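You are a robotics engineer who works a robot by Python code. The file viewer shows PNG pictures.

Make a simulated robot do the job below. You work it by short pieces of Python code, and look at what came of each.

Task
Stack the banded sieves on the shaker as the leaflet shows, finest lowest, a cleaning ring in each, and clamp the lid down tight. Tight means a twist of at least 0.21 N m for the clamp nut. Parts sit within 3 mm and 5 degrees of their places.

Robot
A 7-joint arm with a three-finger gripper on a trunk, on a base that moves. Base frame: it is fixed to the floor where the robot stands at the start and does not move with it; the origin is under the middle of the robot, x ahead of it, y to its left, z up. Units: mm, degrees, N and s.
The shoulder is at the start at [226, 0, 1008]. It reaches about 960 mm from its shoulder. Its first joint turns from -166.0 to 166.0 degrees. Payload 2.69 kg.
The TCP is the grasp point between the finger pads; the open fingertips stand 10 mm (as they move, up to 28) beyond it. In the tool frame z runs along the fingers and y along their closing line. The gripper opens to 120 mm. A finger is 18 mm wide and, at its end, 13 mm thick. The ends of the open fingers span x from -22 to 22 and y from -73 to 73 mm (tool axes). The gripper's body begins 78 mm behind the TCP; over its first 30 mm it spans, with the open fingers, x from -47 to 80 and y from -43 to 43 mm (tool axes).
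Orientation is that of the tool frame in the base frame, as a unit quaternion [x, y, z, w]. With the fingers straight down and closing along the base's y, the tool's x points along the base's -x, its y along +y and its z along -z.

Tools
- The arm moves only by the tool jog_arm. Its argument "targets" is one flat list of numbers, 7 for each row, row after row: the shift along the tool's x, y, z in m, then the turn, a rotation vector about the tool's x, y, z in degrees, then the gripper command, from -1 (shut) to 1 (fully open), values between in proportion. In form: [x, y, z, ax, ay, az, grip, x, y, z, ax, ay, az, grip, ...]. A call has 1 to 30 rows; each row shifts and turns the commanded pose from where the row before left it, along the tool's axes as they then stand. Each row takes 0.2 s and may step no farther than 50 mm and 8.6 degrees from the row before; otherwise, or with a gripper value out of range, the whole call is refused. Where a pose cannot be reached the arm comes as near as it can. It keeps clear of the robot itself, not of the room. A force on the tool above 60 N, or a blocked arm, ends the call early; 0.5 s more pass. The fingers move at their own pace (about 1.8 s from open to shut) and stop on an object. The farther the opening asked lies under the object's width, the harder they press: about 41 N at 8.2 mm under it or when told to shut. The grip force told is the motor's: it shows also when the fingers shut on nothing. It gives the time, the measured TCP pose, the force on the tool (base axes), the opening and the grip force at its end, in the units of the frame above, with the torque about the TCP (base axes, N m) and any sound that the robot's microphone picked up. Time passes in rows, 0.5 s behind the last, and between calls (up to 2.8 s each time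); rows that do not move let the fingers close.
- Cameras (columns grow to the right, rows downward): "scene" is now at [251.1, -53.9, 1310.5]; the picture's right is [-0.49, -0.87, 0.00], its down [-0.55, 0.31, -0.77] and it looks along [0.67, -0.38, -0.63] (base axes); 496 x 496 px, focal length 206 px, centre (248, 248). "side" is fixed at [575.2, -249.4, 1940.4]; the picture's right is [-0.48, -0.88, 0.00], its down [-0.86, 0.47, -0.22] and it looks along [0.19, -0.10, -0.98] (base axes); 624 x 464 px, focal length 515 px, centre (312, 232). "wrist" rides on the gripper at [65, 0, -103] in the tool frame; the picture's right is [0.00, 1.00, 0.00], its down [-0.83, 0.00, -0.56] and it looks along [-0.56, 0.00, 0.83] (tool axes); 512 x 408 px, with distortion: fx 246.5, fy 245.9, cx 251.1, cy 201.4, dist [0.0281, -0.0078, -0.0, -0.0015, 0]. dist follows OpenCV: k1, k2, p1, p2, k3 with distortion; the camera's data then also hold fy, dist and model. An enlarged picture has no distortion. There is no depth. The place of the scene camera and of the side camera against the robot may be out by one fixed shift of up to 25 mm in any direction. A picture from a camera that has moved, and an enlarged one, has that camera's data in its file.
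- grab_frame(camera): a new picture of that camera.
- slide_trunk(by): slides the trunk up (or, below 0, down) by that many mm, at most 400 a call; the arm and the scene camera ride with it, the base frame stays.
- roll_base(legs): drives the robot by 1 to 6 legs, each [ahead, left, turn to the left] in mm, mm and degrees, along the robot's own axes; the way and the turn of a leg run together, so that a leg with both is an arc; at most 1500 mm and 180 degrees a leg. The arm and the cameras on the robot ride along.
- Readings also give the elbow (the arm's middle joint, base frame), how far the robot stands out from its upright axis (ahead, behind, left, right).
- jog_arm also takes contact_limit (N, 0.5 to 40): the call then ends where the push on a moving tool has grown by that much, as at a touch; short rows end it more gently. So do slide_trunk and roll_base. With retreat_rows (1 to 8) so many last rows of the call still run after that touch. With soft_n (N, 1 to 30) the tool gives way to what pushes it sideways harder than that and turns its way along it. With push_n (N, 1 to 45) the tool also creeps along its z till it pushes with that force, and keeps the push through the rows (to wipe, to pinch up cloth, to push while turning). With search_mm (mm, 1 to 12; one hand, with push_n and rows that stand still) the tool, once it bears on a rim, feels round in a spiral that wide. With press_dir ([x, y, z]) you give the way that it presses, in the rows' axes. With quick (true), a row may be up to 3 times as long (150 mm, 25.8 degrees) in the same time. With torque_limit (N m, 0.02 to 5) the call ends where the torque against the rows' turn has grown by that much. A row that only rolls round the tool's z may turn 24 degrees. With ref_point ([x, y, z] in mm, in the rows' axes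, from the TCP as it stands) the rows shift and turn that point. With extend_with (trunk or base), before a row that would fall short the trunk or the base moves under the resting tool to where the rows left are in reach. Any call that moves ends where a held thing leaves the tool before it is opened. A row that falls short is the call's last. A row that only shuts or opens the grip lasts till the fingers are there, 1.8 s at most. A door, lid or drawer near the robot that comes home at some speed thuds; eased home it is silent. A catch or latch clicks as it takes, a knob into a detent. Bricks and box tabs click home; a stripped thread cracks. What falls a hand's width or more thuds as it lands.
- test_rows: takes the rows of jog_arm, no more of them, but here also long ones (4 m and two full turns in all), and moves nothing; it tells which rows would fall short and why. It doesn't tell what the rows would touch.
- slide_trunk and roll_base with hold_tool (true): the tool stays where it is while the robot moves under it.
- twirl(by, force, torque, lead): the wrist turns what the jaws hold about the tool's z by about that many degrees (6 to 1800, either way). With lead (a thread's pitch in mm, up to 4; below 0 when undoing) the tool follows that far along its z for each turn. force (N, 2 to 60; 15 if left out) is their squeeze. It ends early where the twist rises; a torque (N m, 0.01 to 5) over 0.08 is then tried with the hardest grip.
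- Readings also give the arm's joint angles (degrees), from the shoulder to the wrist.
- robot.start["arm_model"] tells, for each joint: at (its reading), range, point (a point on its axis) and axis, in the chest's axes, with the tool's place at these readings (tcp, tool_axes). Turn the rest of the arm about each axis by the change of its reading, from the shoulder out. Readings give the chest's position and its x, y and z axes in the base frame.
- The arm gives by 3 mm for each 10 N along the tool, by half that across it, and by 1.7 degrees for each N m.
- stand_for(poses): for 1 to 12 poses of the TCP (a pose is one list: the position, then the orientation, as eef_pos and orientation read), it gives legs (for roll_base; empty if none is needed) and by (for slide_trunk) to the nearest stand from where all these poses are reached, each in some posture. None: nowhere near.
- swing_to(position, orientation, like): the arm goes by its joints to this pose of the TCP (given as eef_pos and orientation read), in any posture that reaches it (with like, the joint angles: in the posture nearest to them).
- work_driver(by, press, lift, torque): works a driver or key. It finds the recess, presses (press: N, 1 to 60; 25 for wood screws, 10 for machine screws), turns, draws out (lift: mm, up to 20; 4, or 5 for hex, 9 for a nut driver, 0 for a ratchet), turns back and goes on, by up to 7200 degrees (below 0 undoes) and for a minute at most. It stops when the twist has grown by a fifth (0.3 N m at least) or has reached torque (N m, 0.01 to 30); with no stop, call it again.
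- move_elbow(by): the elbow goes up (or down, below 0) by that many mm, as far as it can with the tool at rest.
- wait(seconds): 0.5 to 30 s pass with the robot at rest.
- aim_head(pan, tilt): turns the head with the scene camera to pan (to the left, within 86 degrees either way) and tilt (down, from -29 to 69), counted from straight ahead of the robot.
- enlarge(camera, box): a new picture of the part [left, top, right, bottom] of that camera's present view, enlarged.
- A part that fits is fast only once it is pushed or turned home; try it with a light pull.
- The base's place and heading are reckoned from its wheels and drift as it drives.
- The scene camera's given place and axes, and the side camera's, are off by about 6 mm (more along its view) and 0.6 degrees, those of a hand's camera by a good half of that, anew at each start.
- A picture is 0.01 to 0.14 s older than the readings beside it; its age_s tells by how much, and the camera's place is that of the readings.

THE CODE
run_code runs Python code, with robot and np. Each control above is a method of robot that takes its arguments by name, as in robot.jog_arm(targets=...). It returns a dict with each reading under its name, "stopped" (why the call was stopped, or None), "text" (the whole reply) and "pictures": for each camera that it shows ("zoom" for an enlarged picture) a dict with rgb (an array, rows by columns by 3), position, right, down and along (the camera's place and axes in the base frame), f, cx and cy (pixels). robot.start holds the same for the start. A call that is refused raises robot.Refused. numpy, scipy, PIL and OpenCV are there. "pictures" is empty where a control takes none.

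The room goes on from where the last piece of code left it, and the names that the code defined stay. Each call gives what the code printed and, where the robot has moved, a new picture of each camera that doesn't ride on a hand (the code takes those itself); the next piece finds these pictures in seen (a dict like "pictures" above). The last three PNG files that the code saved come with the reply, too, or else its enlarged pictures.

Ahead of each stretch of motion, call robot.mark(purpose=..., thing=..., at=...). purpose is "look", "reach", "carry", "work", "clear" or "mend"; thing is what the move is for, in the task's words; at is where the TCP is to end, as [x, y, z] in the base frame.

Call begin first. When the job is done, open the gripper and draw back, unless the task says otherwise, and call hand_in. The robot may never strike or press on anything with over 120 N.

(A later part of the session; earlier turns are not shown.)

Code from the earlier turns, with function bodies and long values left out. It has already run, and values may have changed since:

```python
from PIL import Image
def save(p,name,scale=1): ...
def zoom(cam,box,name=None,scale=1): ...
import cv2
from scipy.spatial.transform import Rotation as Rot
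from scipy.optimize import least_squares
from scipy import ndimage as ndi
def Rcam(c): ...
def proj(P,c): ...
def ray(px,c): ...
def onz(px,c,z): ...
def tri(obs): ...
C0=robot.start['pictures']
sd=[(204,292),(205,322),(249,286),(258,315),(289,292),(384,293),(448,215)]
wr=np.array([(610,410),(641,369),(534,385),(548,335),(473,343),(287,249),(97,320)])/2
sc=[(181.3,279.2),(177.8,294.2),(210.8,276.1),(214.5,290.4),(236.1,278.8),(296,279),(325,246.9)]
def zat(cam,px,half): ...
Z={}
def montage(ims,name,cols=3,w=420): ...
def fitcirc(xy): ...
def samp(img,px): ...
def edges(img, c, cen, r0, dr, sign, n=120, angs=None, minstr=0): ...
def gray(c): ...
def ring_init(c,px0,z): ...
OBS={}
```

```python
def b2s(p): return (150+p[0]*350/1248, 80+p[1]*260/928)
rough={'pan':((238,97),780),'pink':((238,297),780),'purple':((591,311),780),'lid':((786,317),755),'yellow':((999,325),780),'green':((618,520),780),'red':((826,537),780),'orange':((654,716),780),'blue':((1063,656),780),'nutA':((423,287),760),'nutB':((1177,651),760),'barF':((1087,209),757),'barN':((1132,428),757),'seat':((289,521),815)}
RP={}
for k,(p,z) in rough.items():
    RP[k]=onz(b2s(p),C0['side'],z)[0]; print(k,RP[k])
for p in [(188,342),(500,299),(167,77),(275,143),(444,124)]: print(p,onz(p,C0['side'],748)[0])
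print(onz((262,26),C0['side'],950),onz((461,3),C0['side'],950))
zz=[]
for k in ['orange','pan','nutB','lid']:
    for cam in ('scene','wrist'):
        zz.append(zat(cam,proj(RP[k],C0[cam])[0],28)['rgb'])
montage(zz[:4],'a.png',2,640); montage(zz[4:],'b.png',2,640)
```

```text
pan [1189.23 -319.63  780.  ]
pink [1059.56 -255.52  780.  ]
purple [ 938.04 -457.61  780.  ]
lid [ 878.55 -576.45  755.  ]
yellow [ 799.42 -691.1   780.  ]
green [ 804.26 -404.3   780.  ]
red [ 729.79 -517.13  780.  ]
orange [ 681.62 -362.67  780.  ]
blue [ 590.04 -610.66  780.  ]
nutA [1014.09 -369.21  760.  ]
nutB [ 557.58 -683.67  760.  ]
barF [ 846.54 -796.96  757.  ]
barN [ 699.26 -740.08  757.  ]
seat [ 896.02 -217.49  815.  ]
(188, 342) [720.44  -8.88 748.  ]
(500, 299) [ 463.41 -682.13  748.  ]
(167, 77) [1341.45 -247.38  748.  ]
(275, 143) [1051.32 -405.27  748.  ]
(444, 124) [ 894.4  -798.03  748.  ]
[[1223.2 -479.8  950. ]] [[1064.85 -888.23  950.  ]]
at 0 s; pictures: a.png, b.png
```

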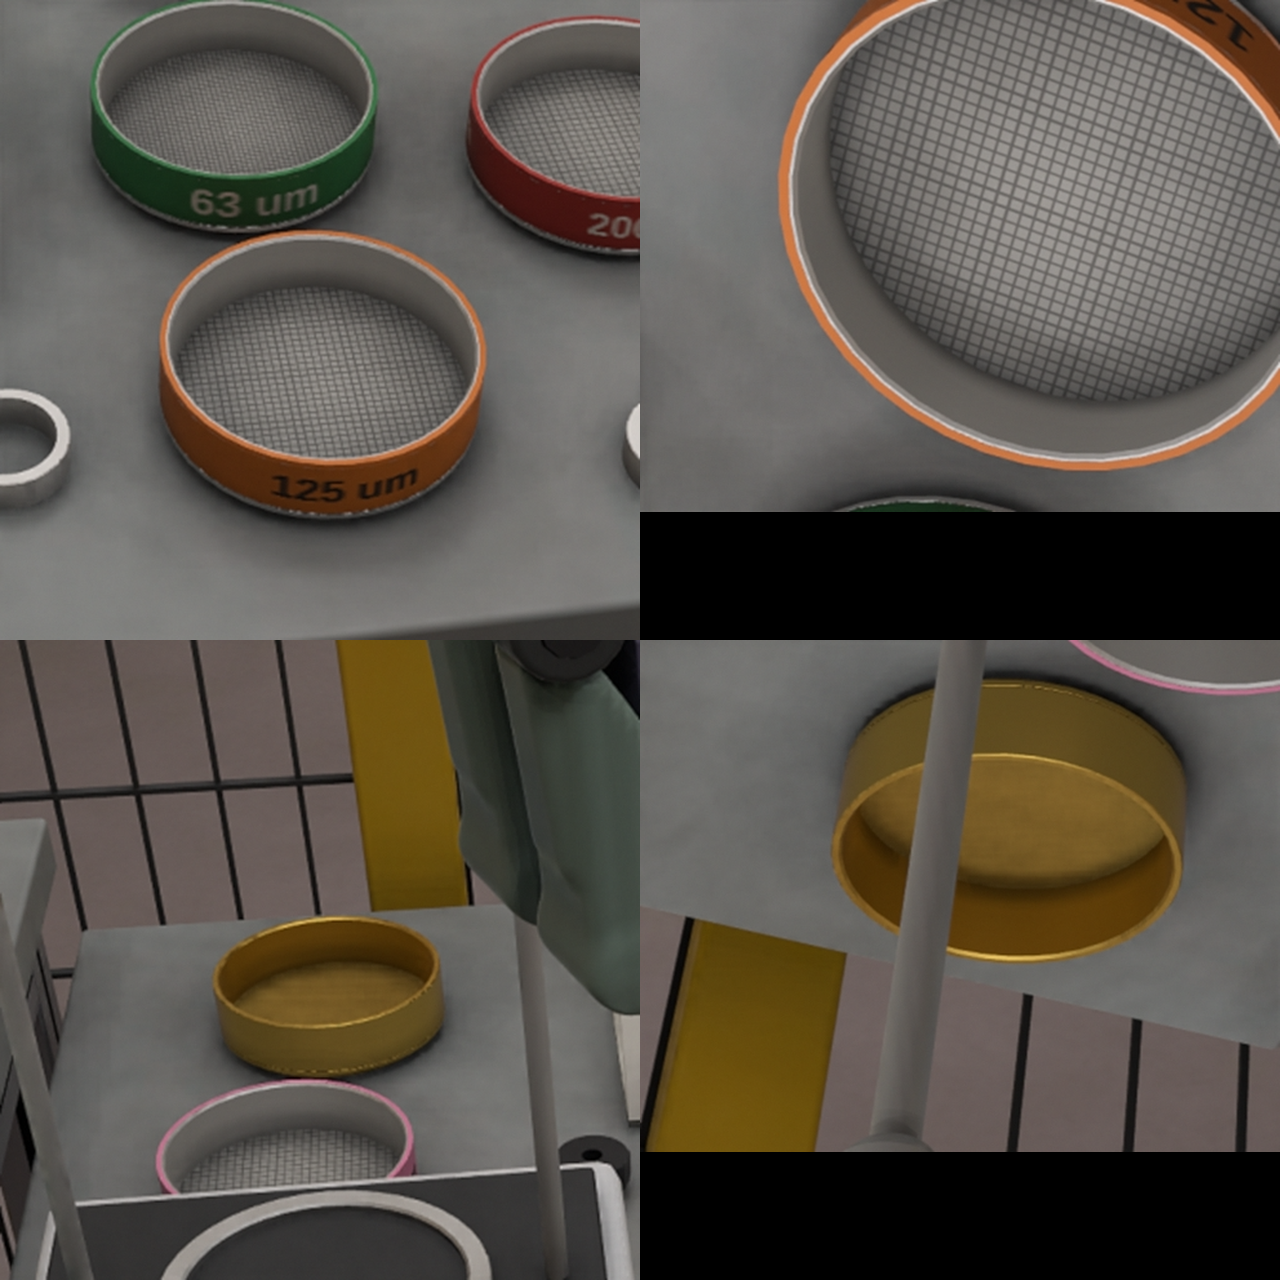

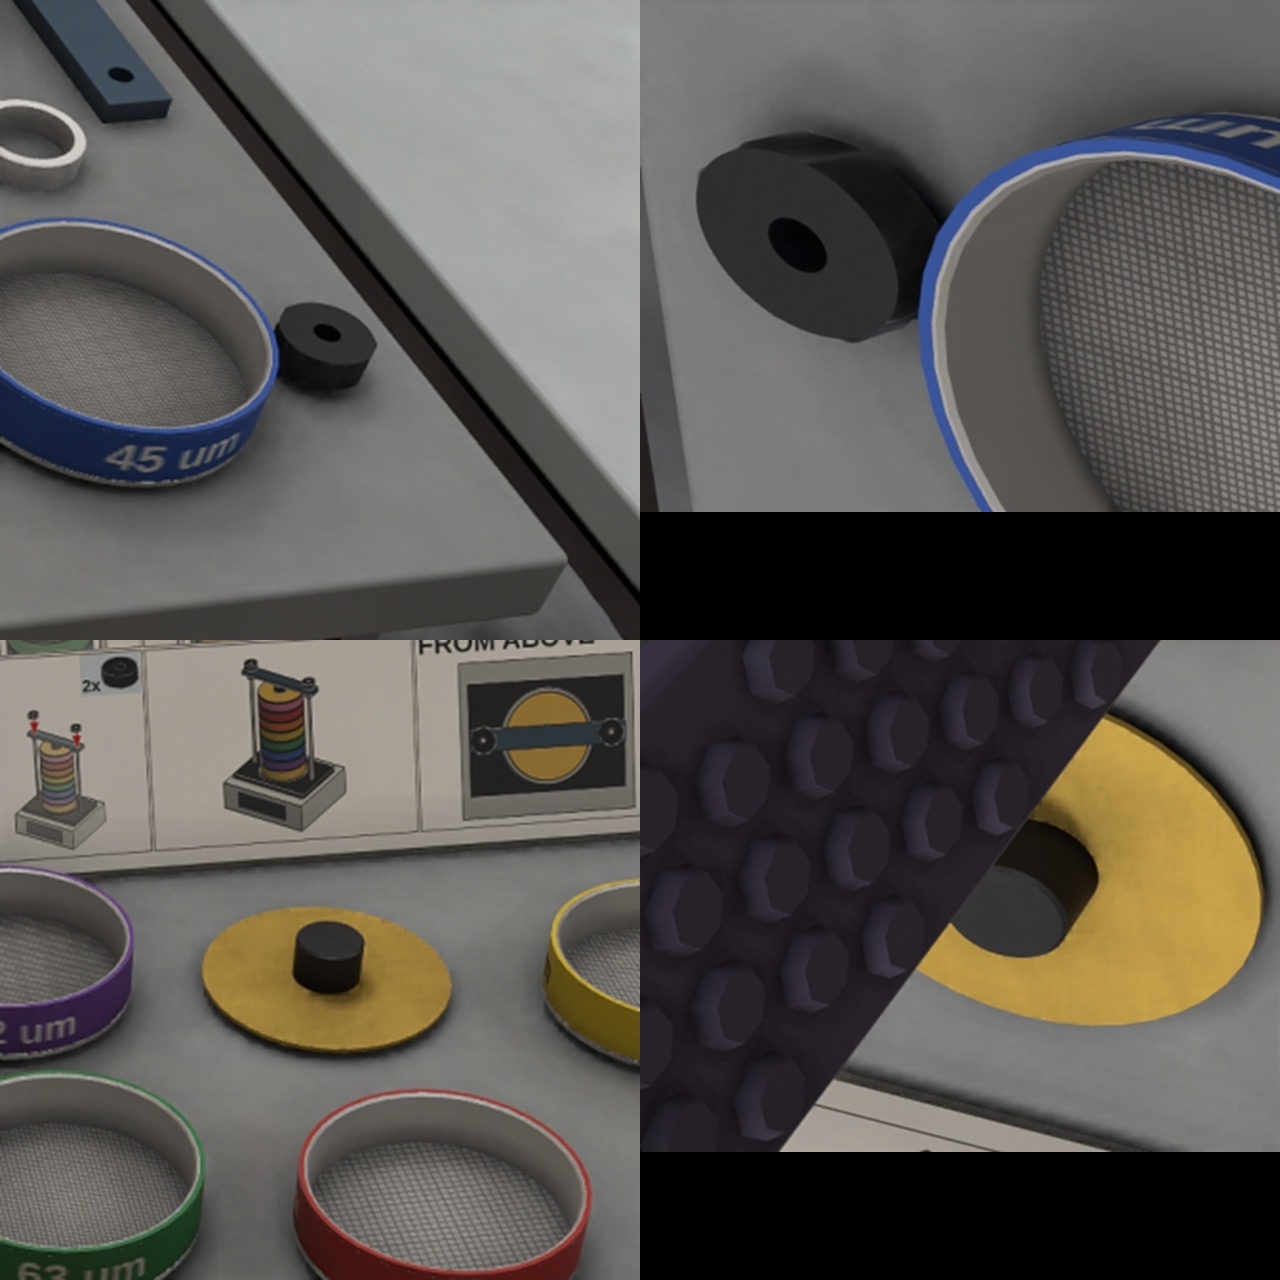

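```python
def chroma(c):
    a=c['rgb'].astype(float); s=a.sum(2)+30
    n=a/s[...,None]
    med=np.median(n.reshape(-1,3),0)
    return np.linalg.norm(n-med,axis=2)*300
def overlay(c,pts_list,name=None,scale=2):
    im=cv2.resize(np.ascontiguousarray(c['rgb']),None,fx=scale,fy=scale,interpolation=cv2.INTER_CUBIC)
    cols=[(255,0,0),(0,255,0),(0,128,255),(255,255,0),(255,0,255),(0,255,255)]
    for k,pts in enumerate(pts_list):
        for p in np.atleast_2d(pts):
            if len(p) and np.all(np.isfinite(p)) and abs(p).max()<5000: cv2.circle(im,(int((p[0]*scale-.5)*16),int((p[1]*scale-.5)*16)),16,cols[k%6],-1,cv2.LINE_AA,4)
    if name: Image.fromarray(im).save(name)
    return im
def circ(cen,r,n=72):
    a=np.linspace(0,2*np.pi,n,endpoint=False); return np.c_[cen[0]+r*np.cos(a),cen[1]+r*np.sin(a),np.full(n,cen[2])]
# rough affine maps side-plane -> other camera's plane, from the rings
def ringcen(i,cam,z):
    c,e,e2=OBS['ring%d'%i,cam]; return fitcirc(onz(e2,c,z)[:,:2])[0]
AFF={cam:np.linalg.lstsq(np.array([[*ringcen(i,'side',765),1] for i in range(7)]),np.array([ringcen(i,cam,765) for i in range(7)]),rcond=None)[0] for cam in ('side','scene','wrist')}
SV=['purple','blue','green','yellow','orange','red','pink']
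ims=[]
for k in SV:
    for cam in ('side','scene','wrist'):
        P=np.r_[np.r_[RP[k][:2],1]@AFF[cam],780]
        pp=proj(circ(P,52),C0[cam]); half=max(np.ptp(pp[:,0]),np.ptp(pp[:,1])*1.3)*0.65
        c=zat(cam,pp.mean(0),max(half,30)); Z[cam,k]=c
        cen=P.copy(); r0=48
        for dr in (7,3,1.5):
            e,st=edges(chroma(c),c,cen,r0,dr,1,minstr=0.3)
            cc,r0,er=fitcirc(onz(e,c,780)[:,:2]); cen[:2]=cc
        d=np.abs(np.linalg.norm(onz(e,c,780)[:,:2]-cc,axis=1)-r0); e=e[d<0.7]
        OBS[k,cam]=(c,e)
        print(k,cam,cc,round(r0,2),round(er,2),len(e))
        ims.append(overlay(c,[e],scale=1))
montage(ims[:12],'a.png',3,420); montage(ims[12:],'b.png',3,420)
```

```text
purple side [ 938.56 -458.32] 49.73 0.05 120
purple scene [ 927.19 -454.3 ] 49.22 0.16 107
purple wrist [ 927.18 -439.25] 48.39 0.15 120
blue side [ 589.12 -610.31] 49.63 0.05 120
blue scene [ 579.91 -601.82] 48.99 0.12 120
blue wrist [ 585.47 -586.58] 48.51 0.1 120
green side [ 804.98 -404.09] 49.75 0.05 120
green scene [ 795.82 -400.  ] 49.31 0.14 116
green wrist [ 798.01 -385.89] 48.56 0.1 120
yellow side [ 798.6 -691.6] 49.66 0.05 120
yellow scene [ 785.54 -681.7 ] 49.18 0.3 95
yellow wrist [ 788.66 -665.97] 47.93 0.05 68
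orange side [ 681.08 -362.47] 49.57 0.05 120
orange scene [ 673.51 -358.16] 49.17 0.1 120
orange wrist [ 677.46 -344.67] 48.61 0.05 120
red side [ 729.57 -517.25] 49.62 0.05 120
red scene [ 719.78 -511.11] 49.12 0.15 120
red wrist [ 723.46 -496.33] 48.6 0.04 75
pink side [1060.12 -254.71] 49.66 0.05 120
pink scene [1050.94 -254.14] 48.85 0.19 70
pink wrist [1047.71 -241.32] 48.33 0.11 99
at 0 s; pictures: a.png, b.png
```

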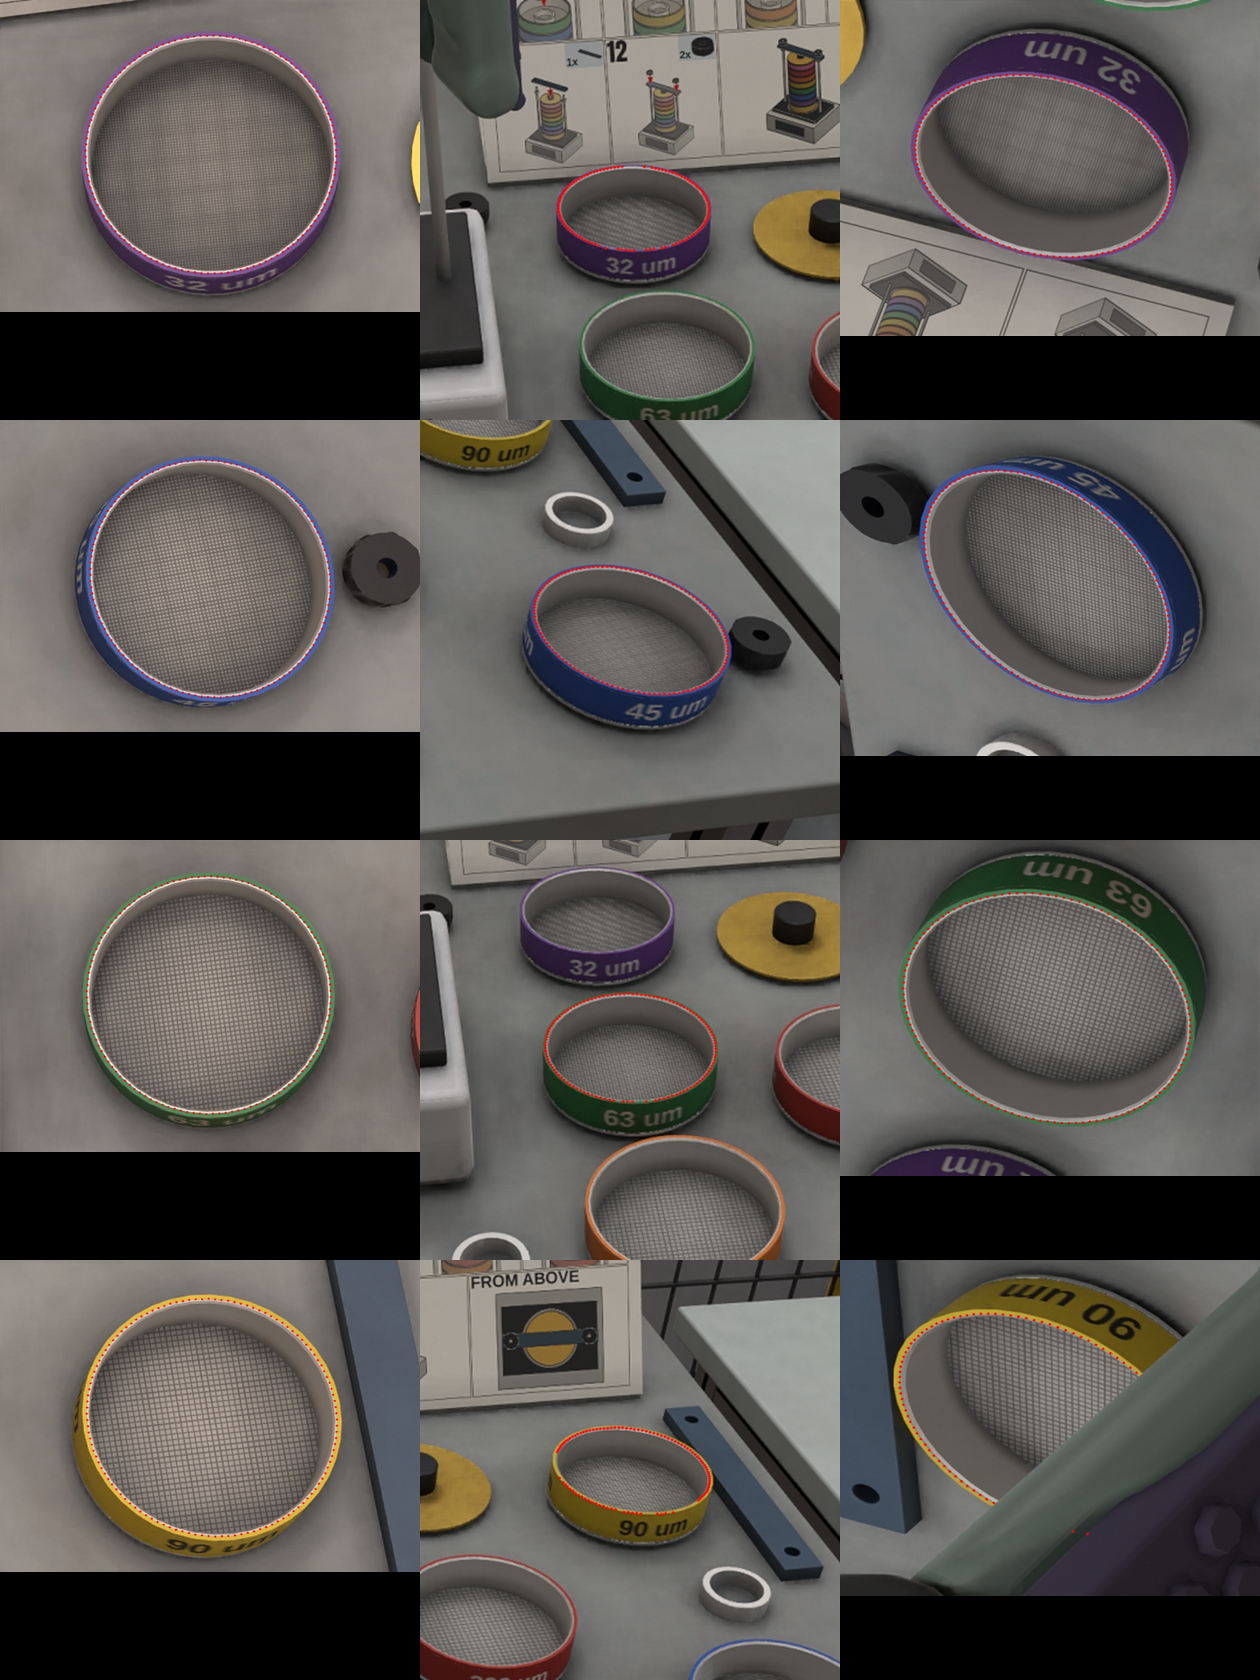

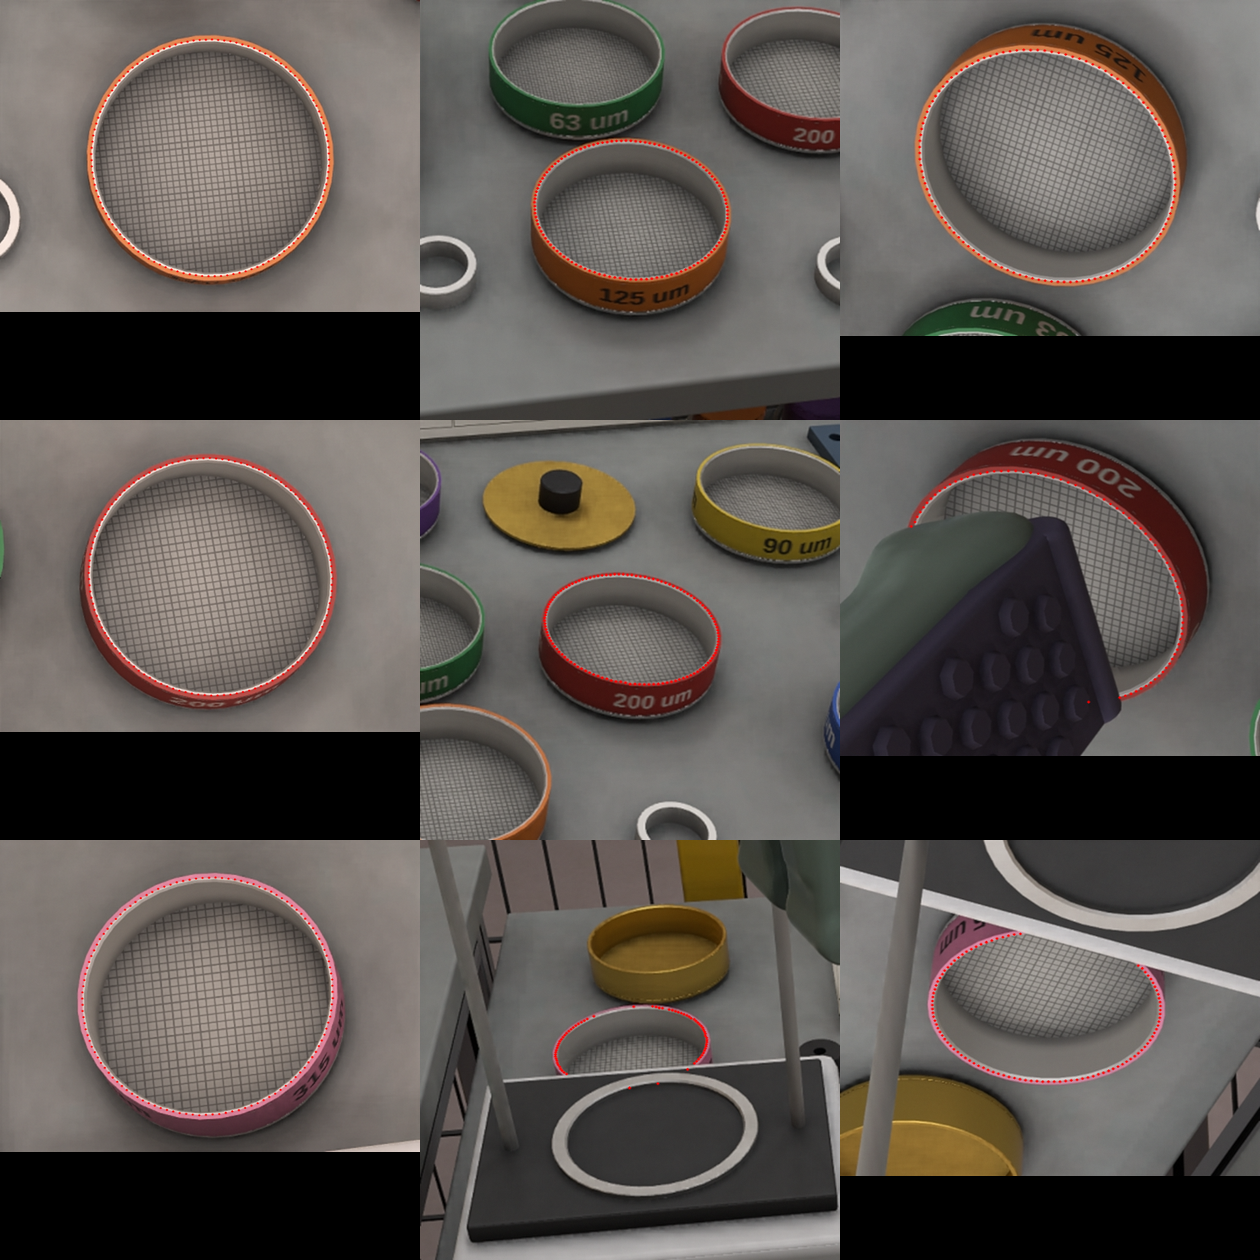

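```python
Z['side','pL']=zat('side',(167,201),20); Z['side','pR']=zat('side',(257,190),20)
Z['scene','pL']=zat('scene',(169,183),15)
Z['wrist','pL']=zat('wrist',(296,350),20); Z['wrist','pR']=zat('wrist',(210,342),20)
montage([Z[k]['rgb'] for k in [('side','pL'),('side','pR'),('wrist','pL'),('wrist','pR'),('scene','pL')]],'a.png',2,624)
ims=[]
for cam,pp,h in (('side',(231,226),45),('scene',(203.5,240),35),('wrist',(254.5,250),40)):
    c=zat(cam,pp,h); Z[cam,'seat']=c
    cen=onz(pp,C0[cam],820)[0]
    ro=58
    for dr in (6,2):
        e,_=edges(gray(c),c,cen,ro,dr,-1); co,ro,eo=fitcirc(onz(e,c,820)[:,:2]); cen[:2]=co
    e2,_=edges(gray(c),c,cen,ro-7,2.5,1); ci,ri,ei=fitcirc(onz(e2,c,820)[:,:2])
    print(cam,co,ro,eo,ci,ri,ei); OBS['seat',cam]=(c,e,e2); ims.append(overlay(c,[e,e2],scale=1))
montage(ims,'b.png',2,624)
```

```text
side [ 894.48 -217.69] 56.6393601274537 0.054344751637039224 [ 894.44 -217.69] 49.656518361022165 0.07460510237288531
scene [ 901.66 -221.92] 57.35307133039377 0.22451386636731385 [ 900.87 -221.83] 49.03643758860808 0.13710059516604645
wrist [ 897.28 -204.47] 56.57682575317364 0.1356133467165641 [ 896.47 -204.56] 48.45307362692632 0.17795409937930273
at 0 s; pictures: a.png, b.png
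```

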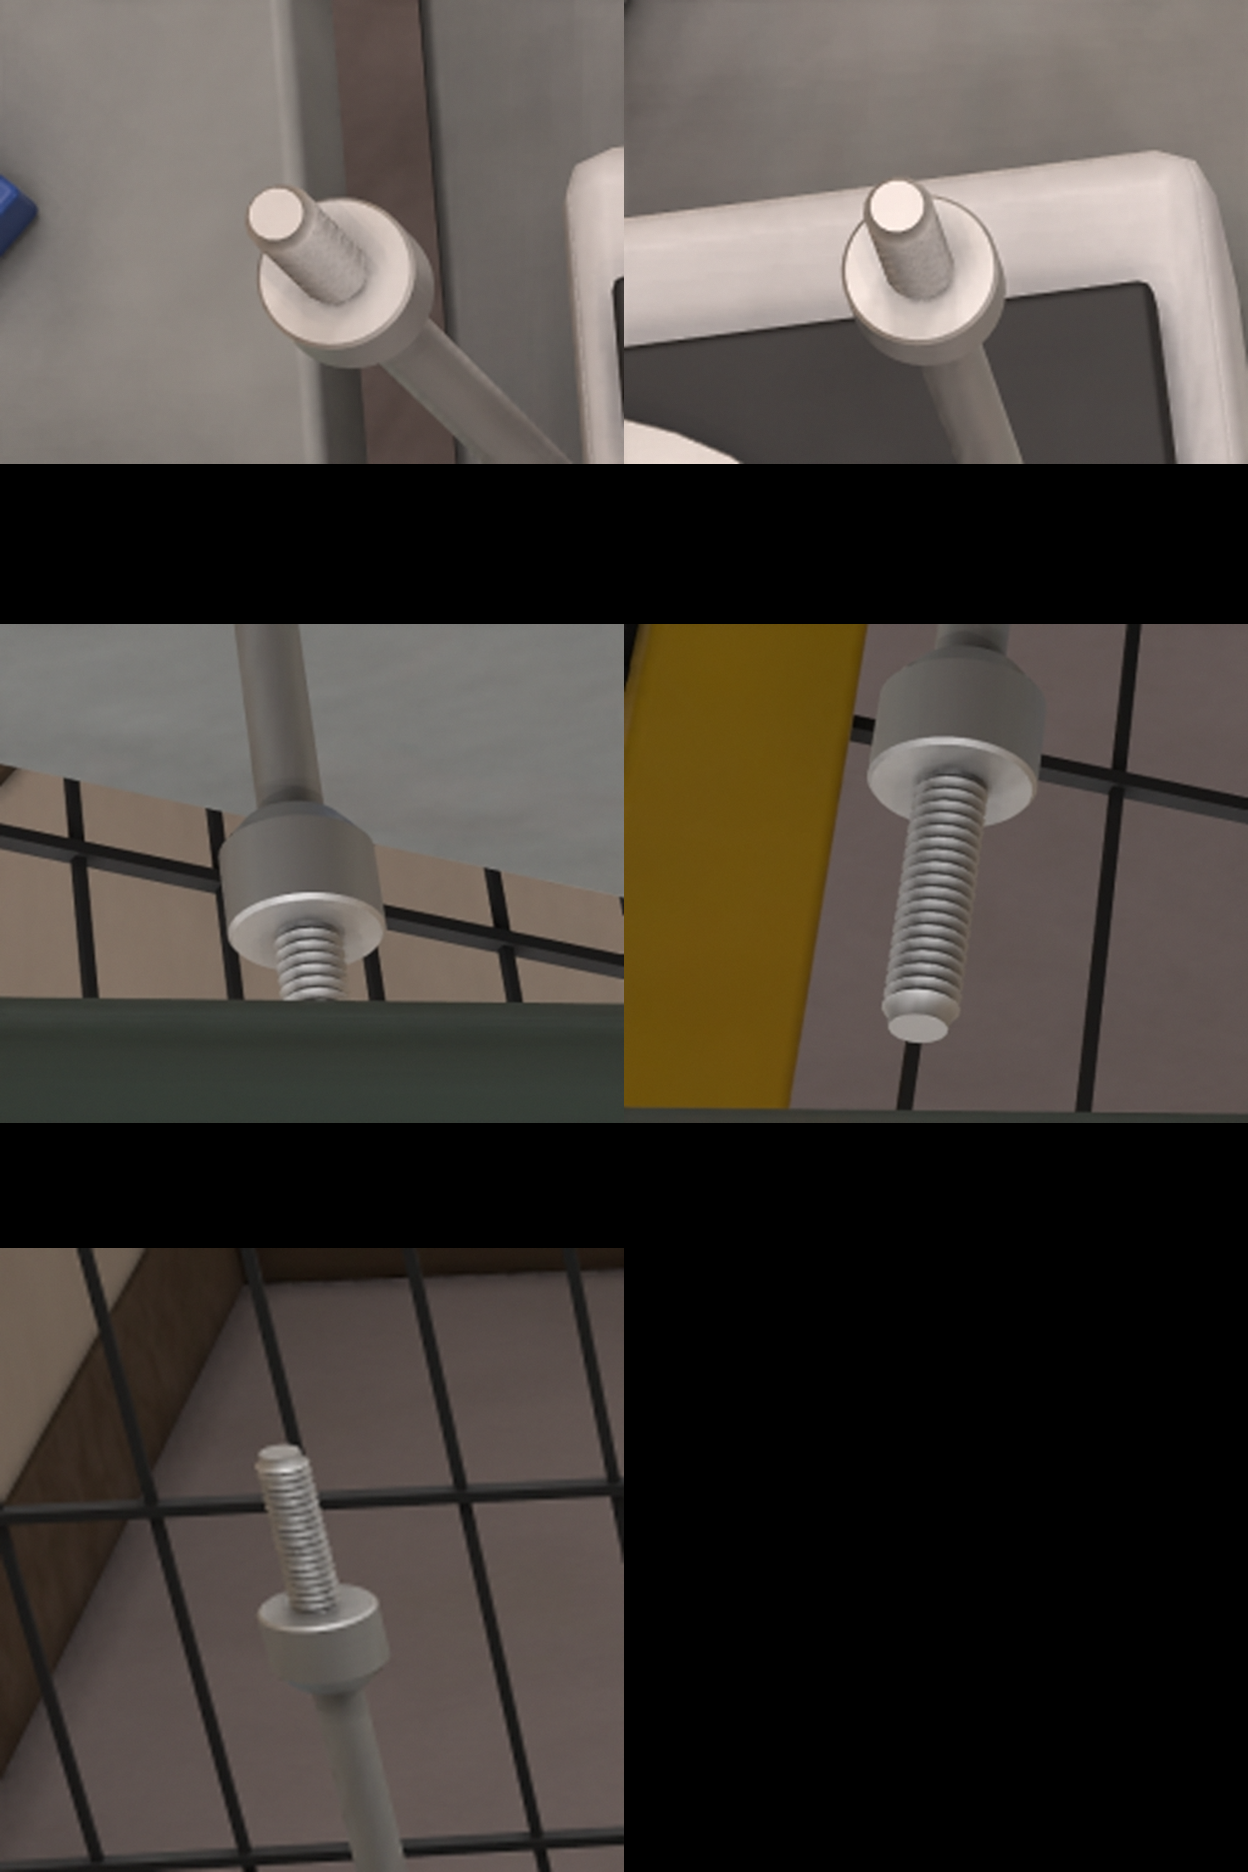

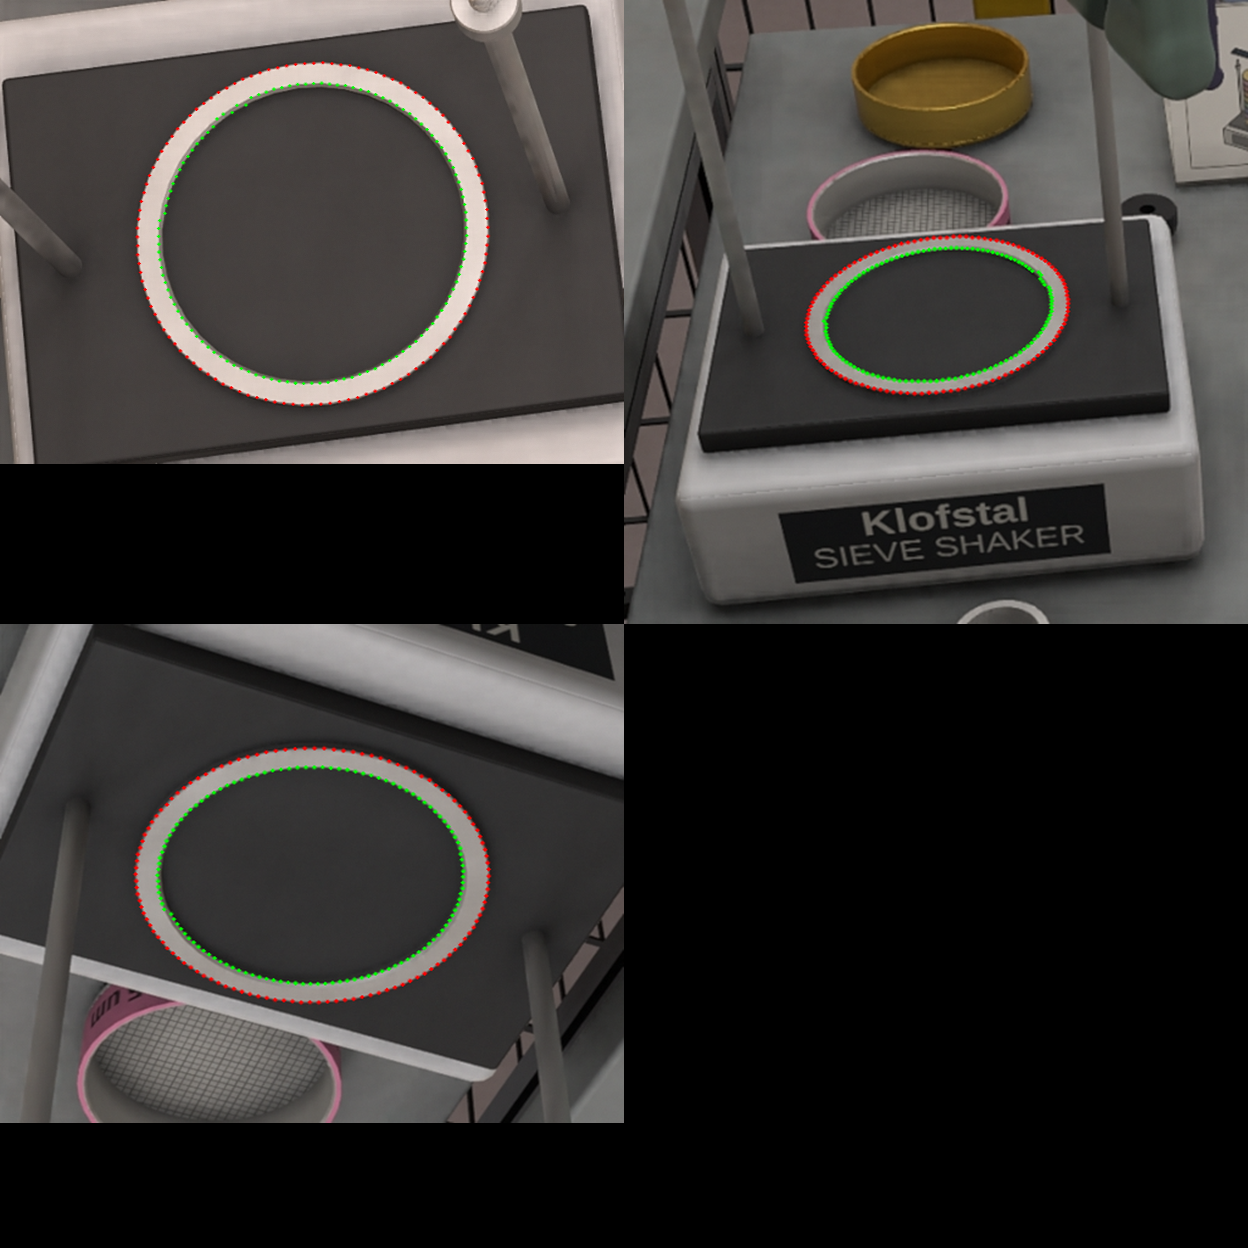

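```python
def corr(c,d):
    # d: 3 shift (camera axes), 3 rot (deg, camera axes)
    R=Rcam(c); R2=Rot.from_rotvec(np.radians(d[3:6])).as_matrix().T@R
    o=dict(c); o['position']=c['position']+R.T@d[:3]; o['right'],o['down'],o['along']=R2; return o
class BA:
    def __init__(s): s.v={}; s.pri={}; s.obs=[]
    def var(s,n,val,sig=None):
        s.v[n]=np.atleast_1d(np.array(val,float))
        if sig is not None: s.pri[n]=(s.v[n].copy(),np.array(sig,float))
    def solve(s,fixed=(),loss='soft_l1',only=None):
        names=[n for n in s.v if n not in fixed and (only is None or n in only)]; sl={}; i=0
        for n in names: sl[n]=slice(i,i+len(s.v[n])); i+=len(s.v[n])
        x0=np.concatenate([s.v[n] for n in names])
        def f(x):
            V=dict(s.v); V.update({n:x[sl[n]] for n in names})
            r=[o(V) for _,o in s.obs]+[(V[n]-m)/sg for n,(m,sg) in s.pri.items() if n in sl]
            return np.concatenate([np.ravel(a) for a in r])
        res=least_squares(f,x0,loss=loss,f_scale=2.,x_scale='jac',max_nfev=60)
        for n in names: s.v[n]=res.x[sl[n]]
        cov=np.linalg.pinv(res.jac.T@res.jac); s.sd={n:np.sqrt(np.diag(cov))[sl[n]] for n in names}
        return res.cost
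def cam0(V,cam,c):
    o=corr(c,V[cam])
    if cam!='wrist': o['position']=o['position']+V['shift']
    return o
def circ_res(c,e,xy,z,r,sig):
    P=onz(e,c,z); return (np.linalg.norm(P[:,:2]-xy,axis=1)-r)/sig
B=BA()
B.var('shift',[0,0,0],12); B.var('side',np.zeros(6),[4,4,7,.4,.4,.4]); B.var('scene',np.zeros(6),[4,4,7,.4,.4,.4]); B.var('wrist',np.zeros(6),[2,2,4,.25,.25,.25])
B.var('zr',755);B.var('zs',770);B.var('rr',[20,16]);B.var('rs',49.7)
for i in range(7):
    k='ring%d'%i; B.var(k,ringcen(i,'side',765))
    for cam in ('side','scene','wrist'):
        c,e,e2=OBS[k,cam]
        B.obs.append(((k,cam),lambda V,k=k,cam=cam,c=c,e=e[::6],e2=e2[::6]:np.r_[circ_res(cam0(V,cam,c),e,V[k],V['zr'][0],V['rr'][0],.5),circ_res(cam0(V,cam,c),e2,V[k],V['zr'][0],V['rr'][1],.5)]))
for k in SV:
    B.var(k,RP[k][:2])
    for cam in ('side','scene','wrist'):
        c,e=OBS[k,cam]
        B.obs.append(((k,cam),lambda V,k=k,cam=cam,c=c,e=e[::4]:circ_res(cam0(V,cam,c),e,V[k],V['zs'][0],V['rs'][0],.5 if cam!='scene' else 1)))
B.var('seat',[895,-215,815,57])
for cam in ('side','scene','wrist'):
    c,e,e2=OBS['seat',cam]
    B.obs.append((('seat',cam),lambda V,cam=cam,c=c,e=e[::4]:circ_res(cam0(V,cam,c),e,V['seat'][:2],V['seat'][2],V['seat'][3],.5)))
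B.var('pL',[920,-140]);B.var('pR',[870,-290]);B.var('pz',[1080,1055])
kw=512/624;ks=496/624
pp=[('side','pL',0,(276,214)),('side','pL',1,(336,272)),('side','pR',0,(273,206)),('side','pR',1,(296,271)),('wrist','pL',1,(306*kw,308*kw)),('wrist','pR',0,(294*kw,404*kw)),('wrist','pR',1,(328*kw,159*kw)),('scene','pL',0,(279*ks,204*ks)),('scene','pL',1,(318*ks,359*ks))]
def pt_res(c,px,P,sig):
    d=np.linalg.norm(P-c['position']); return (proj(P,c)[0]-px)*d/c['f']/sig
for cam,k,j,px in pp:
    B.obs.append(((k,cam,j),lambda V,cam=cam,k=k,j=j,px=np.array(px),c=Z[cam,k]:pt_res(cam0(V,cam,c),px,np.r_[V[k],V['pz'][j]],.25)))
print(B.solve())
for n in B.v: print(n,B.v[n],B.sd[n])
print({k:round(float(np.sqrt(np.mean(o(B.v)**2))),2) for k,o in B.obs})
```

```text
56.09302352086302
shift [ 7.85 11.45 -5.95] [4.23 3.55 5.29]
side [-0.73  1.2   6.76 -0.33  0.15  0.25] [2.91 3.79 6.49 0.1  0.07 0.2 ]
scene [-0.7  -1.81 -0.93  0.11  0.13 -0.29] [2.91 3.98 4.6  0.04 0.16 0.13]
wrist [-0.29 -0.08 -1.   -0.25 -0.19 -0.24] [1.99 1.98 3.88 0.04 0.12 0.17]
zr [761.27] [6.1]
zs [778.01] [5.97]
rr [19.76 15.76] [0.2  0.16]
rs [49.12] [0.49]
ring0 [800.72 -80.86] [4.52 2.7 ]
ring1 [740.99 -53.1 ] [4.08 2.76]
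ring2 [ 764.56 -177.69] [4.22 2.32]
ring3 [ 697.83 -164.07] [3.74 2.25]
ring4 [ 708.35 -250.46] [3.81 2.24]
ring5 [ 604.51 -435.56] [3.28 3.04]
ring6 [ 686.4  -661.48] [4.   4.97]
purple [ 935.17 -444.08] [5.7  3.51]
blue [ 589.1  -593.23] [3.39 4.3 ]
green [ 803.62 -389.94] [4.57 2.95]
yellow [ 795.85 -674.07] [4.76 5.17]
orange [ 681.31 -348.26] [3.66 2.55]
red [ 728.46 -501.62] [4.09 3.64]
pink [1056.22 -243.39] [6.74 2.95]
seat [ 889.14 -206.47  832.01   55.42] [5.2  2.54 5.53 0.56]
pL [ 917.32 -134.48] [5.37 2.71]
pR [ 861.04 -278.85] [4.9  2.55]
pz [1075.89 1051.62] [3.92 4.04]
{('ring0', 'side'): 0.24, ('ring0', 'scene'): 0.4, ('ring0', 'wrist'): 0.24, ('ring1', 'side'): 0.16, ('ring1', 'scene'): 0.26, ('ring1', 'wrist'): 0.23, ('ring2', 'side'): 0.2, ('ring2', 'scene'): 0.3, ('ring2', 'wrist'): 0.24, ('ring3', 'side'): 0.14, ('ring3', 'scene'): 0.26, ('ring3', 'wrist'): 0.17, ('ring4', 'side'): 0.14, ('ring4', 'scene'): 0.32, ('ring4', 'wrist'): 0.18, ('ring5', 'side'): 0.12, ('ring5', 'scene'): 0.31, ('ring5', 'wrist'): 0.14, ('ring6', 'side'): 0.18, ('ring6', 'scene'): 0.42, ('ring6', 'wrist'): 0.29, ('purple', 'side'): 0.12, ('purple', 'scene'): 0.18, ('purple', 'wrist'): 0.19, ('blue', 'side'): 0.15, ('blue', 'scene'): 0.17, ('blue', 'wrist'): 0.17, ('green', 'side'): 0.18, ('green', 'scene'): 0.24, ('green', 'wrist'): 0.22, ('yellow', 'side'): 0.22, ('yellow', 'scene'): 0.82, ('yellow', 'wrist'): 0.29, ('orange', 'side'): 0.16, ('orange', 'scene'): 0.11, ('orange', 'wrist'): 0.12, ('red', 'side'): 0.14, ('red', 'scene'): 0.16, ('red', 'wrist'): 0.16, ('pink', 'side'): 0.22, ('pink', 'scene'): 0.46, ('pink', 'wrist'): 0.35, ('seat', 'side'): 0.38, ('seat', 'scene'): 0.45, ('seat', 'wrist'): 0.35, ('pL', 'side', 0): 0.24, ('pL', 'side', 1): 0.36, ('pR', 'side',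 0): 0.29, ('pR', 'side', 1): 0.29, ('pL', 'wrist', 1): 0.4, ('pR', 'wrist', 0): 0.08, ('pR', 'wrist', 1): 0.07, ('pL', 'scene', 0): 0.64, ('pL', 'scene', 1): 0.41}
at 0 s; pictures: none, as the robot has not moved
```

```python
B.pri['rr']=(np.array([19.98,15.98]),np.array([.06,.06]))
B.solve()
for n in B.v: print(n,B.v[n],B.sd[n])
V=B.v
def cc0(cam,c): return cam0(B.v,cam,c)
def unwrap(c,cen,r,z0,z1,a0=None,span=150,ppm=12):
    # picture of a cylinder's near side: rows = height
    d=c['position'][:2]-np.array(cen[:2]); a0=np.arctan2(d[1],d[0]) if a0 is None else a0
    a=a0+np.radians(np.linspace(-span/2,span/2,600)); zs=np.arange(z1,z0,-1/ppm)
    A,ZZ=np.meshgrid(a,zs); P=np.c_[cen[0]+r*np.cos(A.ravel()),cen[1]+r*np.sin(A.ravel()),ZZ.ravel()]
    px=proj(P,c); im=np.stack([samp(c['rgb'][...,k].astype(float),px).reshape(A.shape) for k in range(3)],-1)
    im=np.ascontiguousarray(np.clip(im*1.5,0,255).astype(np.uint8))
    for z in range(int(z0)+1,int(z1)+1):
        y=int((z1-z)*ppm); cv2.line(im,(0,y),(18 if z%5 else 40,y),(255,255,0),1); cv2.line(im,(295,y),(305 if z%5 else 315,y),(0,255,255),1)
        if z%5==0: cv2.putText(im,str(z),(42,y+4),0,.45,(255,255,0),1)
    return im
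ims=[unwrap(cc0('wrist',Z['wrist',6]),V['ring6'],20,735,780),unwrap(cc0('scene',Z['scene',5]),V['ring5'],20,735,780),
unwrap(cc0('wrist',Z['wrist','blue']),V['blue'],51.5,735,780),unwrap(cc0('wrist',Z['wrist','purple']),V['purple'],51.5,735,780)]
montage(ims,'a.png',2,600)
# outer radius of the band from above
for k in ('orange','green'):
    c=cc0('side',Z['side',k]); 
    d=np.array(V[k])-c['position'][:2]; a0=np.arctan2(d[1],d[0])
    e,_=edges(chroma(c),c,[*V[k],V['zs'][0]],52,2,-1,angs=a0+np.linspace(-1.2,1.2,40))
    print(k,np.median(np.linalg.norm(onz(e,c,V['zs'][0])[:,:2]-V[k],axis=1)))
c=zat('wrist',proj([V['blue'][0]-30,V['blue'][1]+45,755],cc0('wrist',C0['wrist']))[0],18); save(c,'b.png',2)
c=zat('scene',proj([V['orange'][0]-40,V['orange'][1]+15,755],cc0('scene',C0['scene']))[0],18); save(c,'c.png',2)
```

```text
shift [ 7.98 11.94 -4.27] [4.21 3.53 4.97]
side [-0.59 -1.17  1.51 -0.31  0.14  0.25] [2.91 3.23 4.32 0.1  0.07 0.2 ]
scene [-0.84  0.88 -2.12  0.11  0.13 -0.29] [2.91 3.18 4.3  0.04 0.16 0.13]
wrist [-0.3  -0.11 -0.86 -0.26 -0.19 -0.25] [1.99 1.98 3.86 0.04 0.12 0.17]
zr [755.49] [3.64]
zs [772.42] [3.63]
rr [19.98 15.95] [0.05 0.04]
rs [49.68] [0.13]
ring0 [804.8  -79.37] [2.91 2.4 ]
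ring1 [744.4 -51.3] [2.89 2.3 ]
ring2 [ 768.23 -177.29] [2.85 2.31]
ring3 [ 700.75 -163.52] [2.81 2.2 ]
ring4 [ 711.39 -250.89] [2.82 2.22]
ring5 [ 606.38 -438.07] [2.88 2.16]
ring6 [ 689.2  -666.56] [3.23 2.47]
purple [ 940.81 -446.71] [3.13 2.72]
blue [ 590.79 -597.52] [3.07 2.29]
green [ 807.74 -391.94] [2.95 2.42]
yellow [ 799.89 -679.31] [3.32 2.65]
orange [ 684.04 -349.79] [2.84 2.2 ]
red [ 731.73 -504.89] [3.01 2.36]
pink [1063.24 -243.73] [3.17 2.96]
seat [ 894.2  -206.39  827.05   56.05] [2.95 2.55 3.59 0.15]
pL [ 922.58 -133.58] [2.99 2.61]
pR [ 865.66 -279.57] [2.93 2.48]
pz [1073.73 1049.18] [3.45 3.46]
orange 51.49999999999987
green 51.349999999999895
at 0 s; pictures: a.png, b.png, c.png
```

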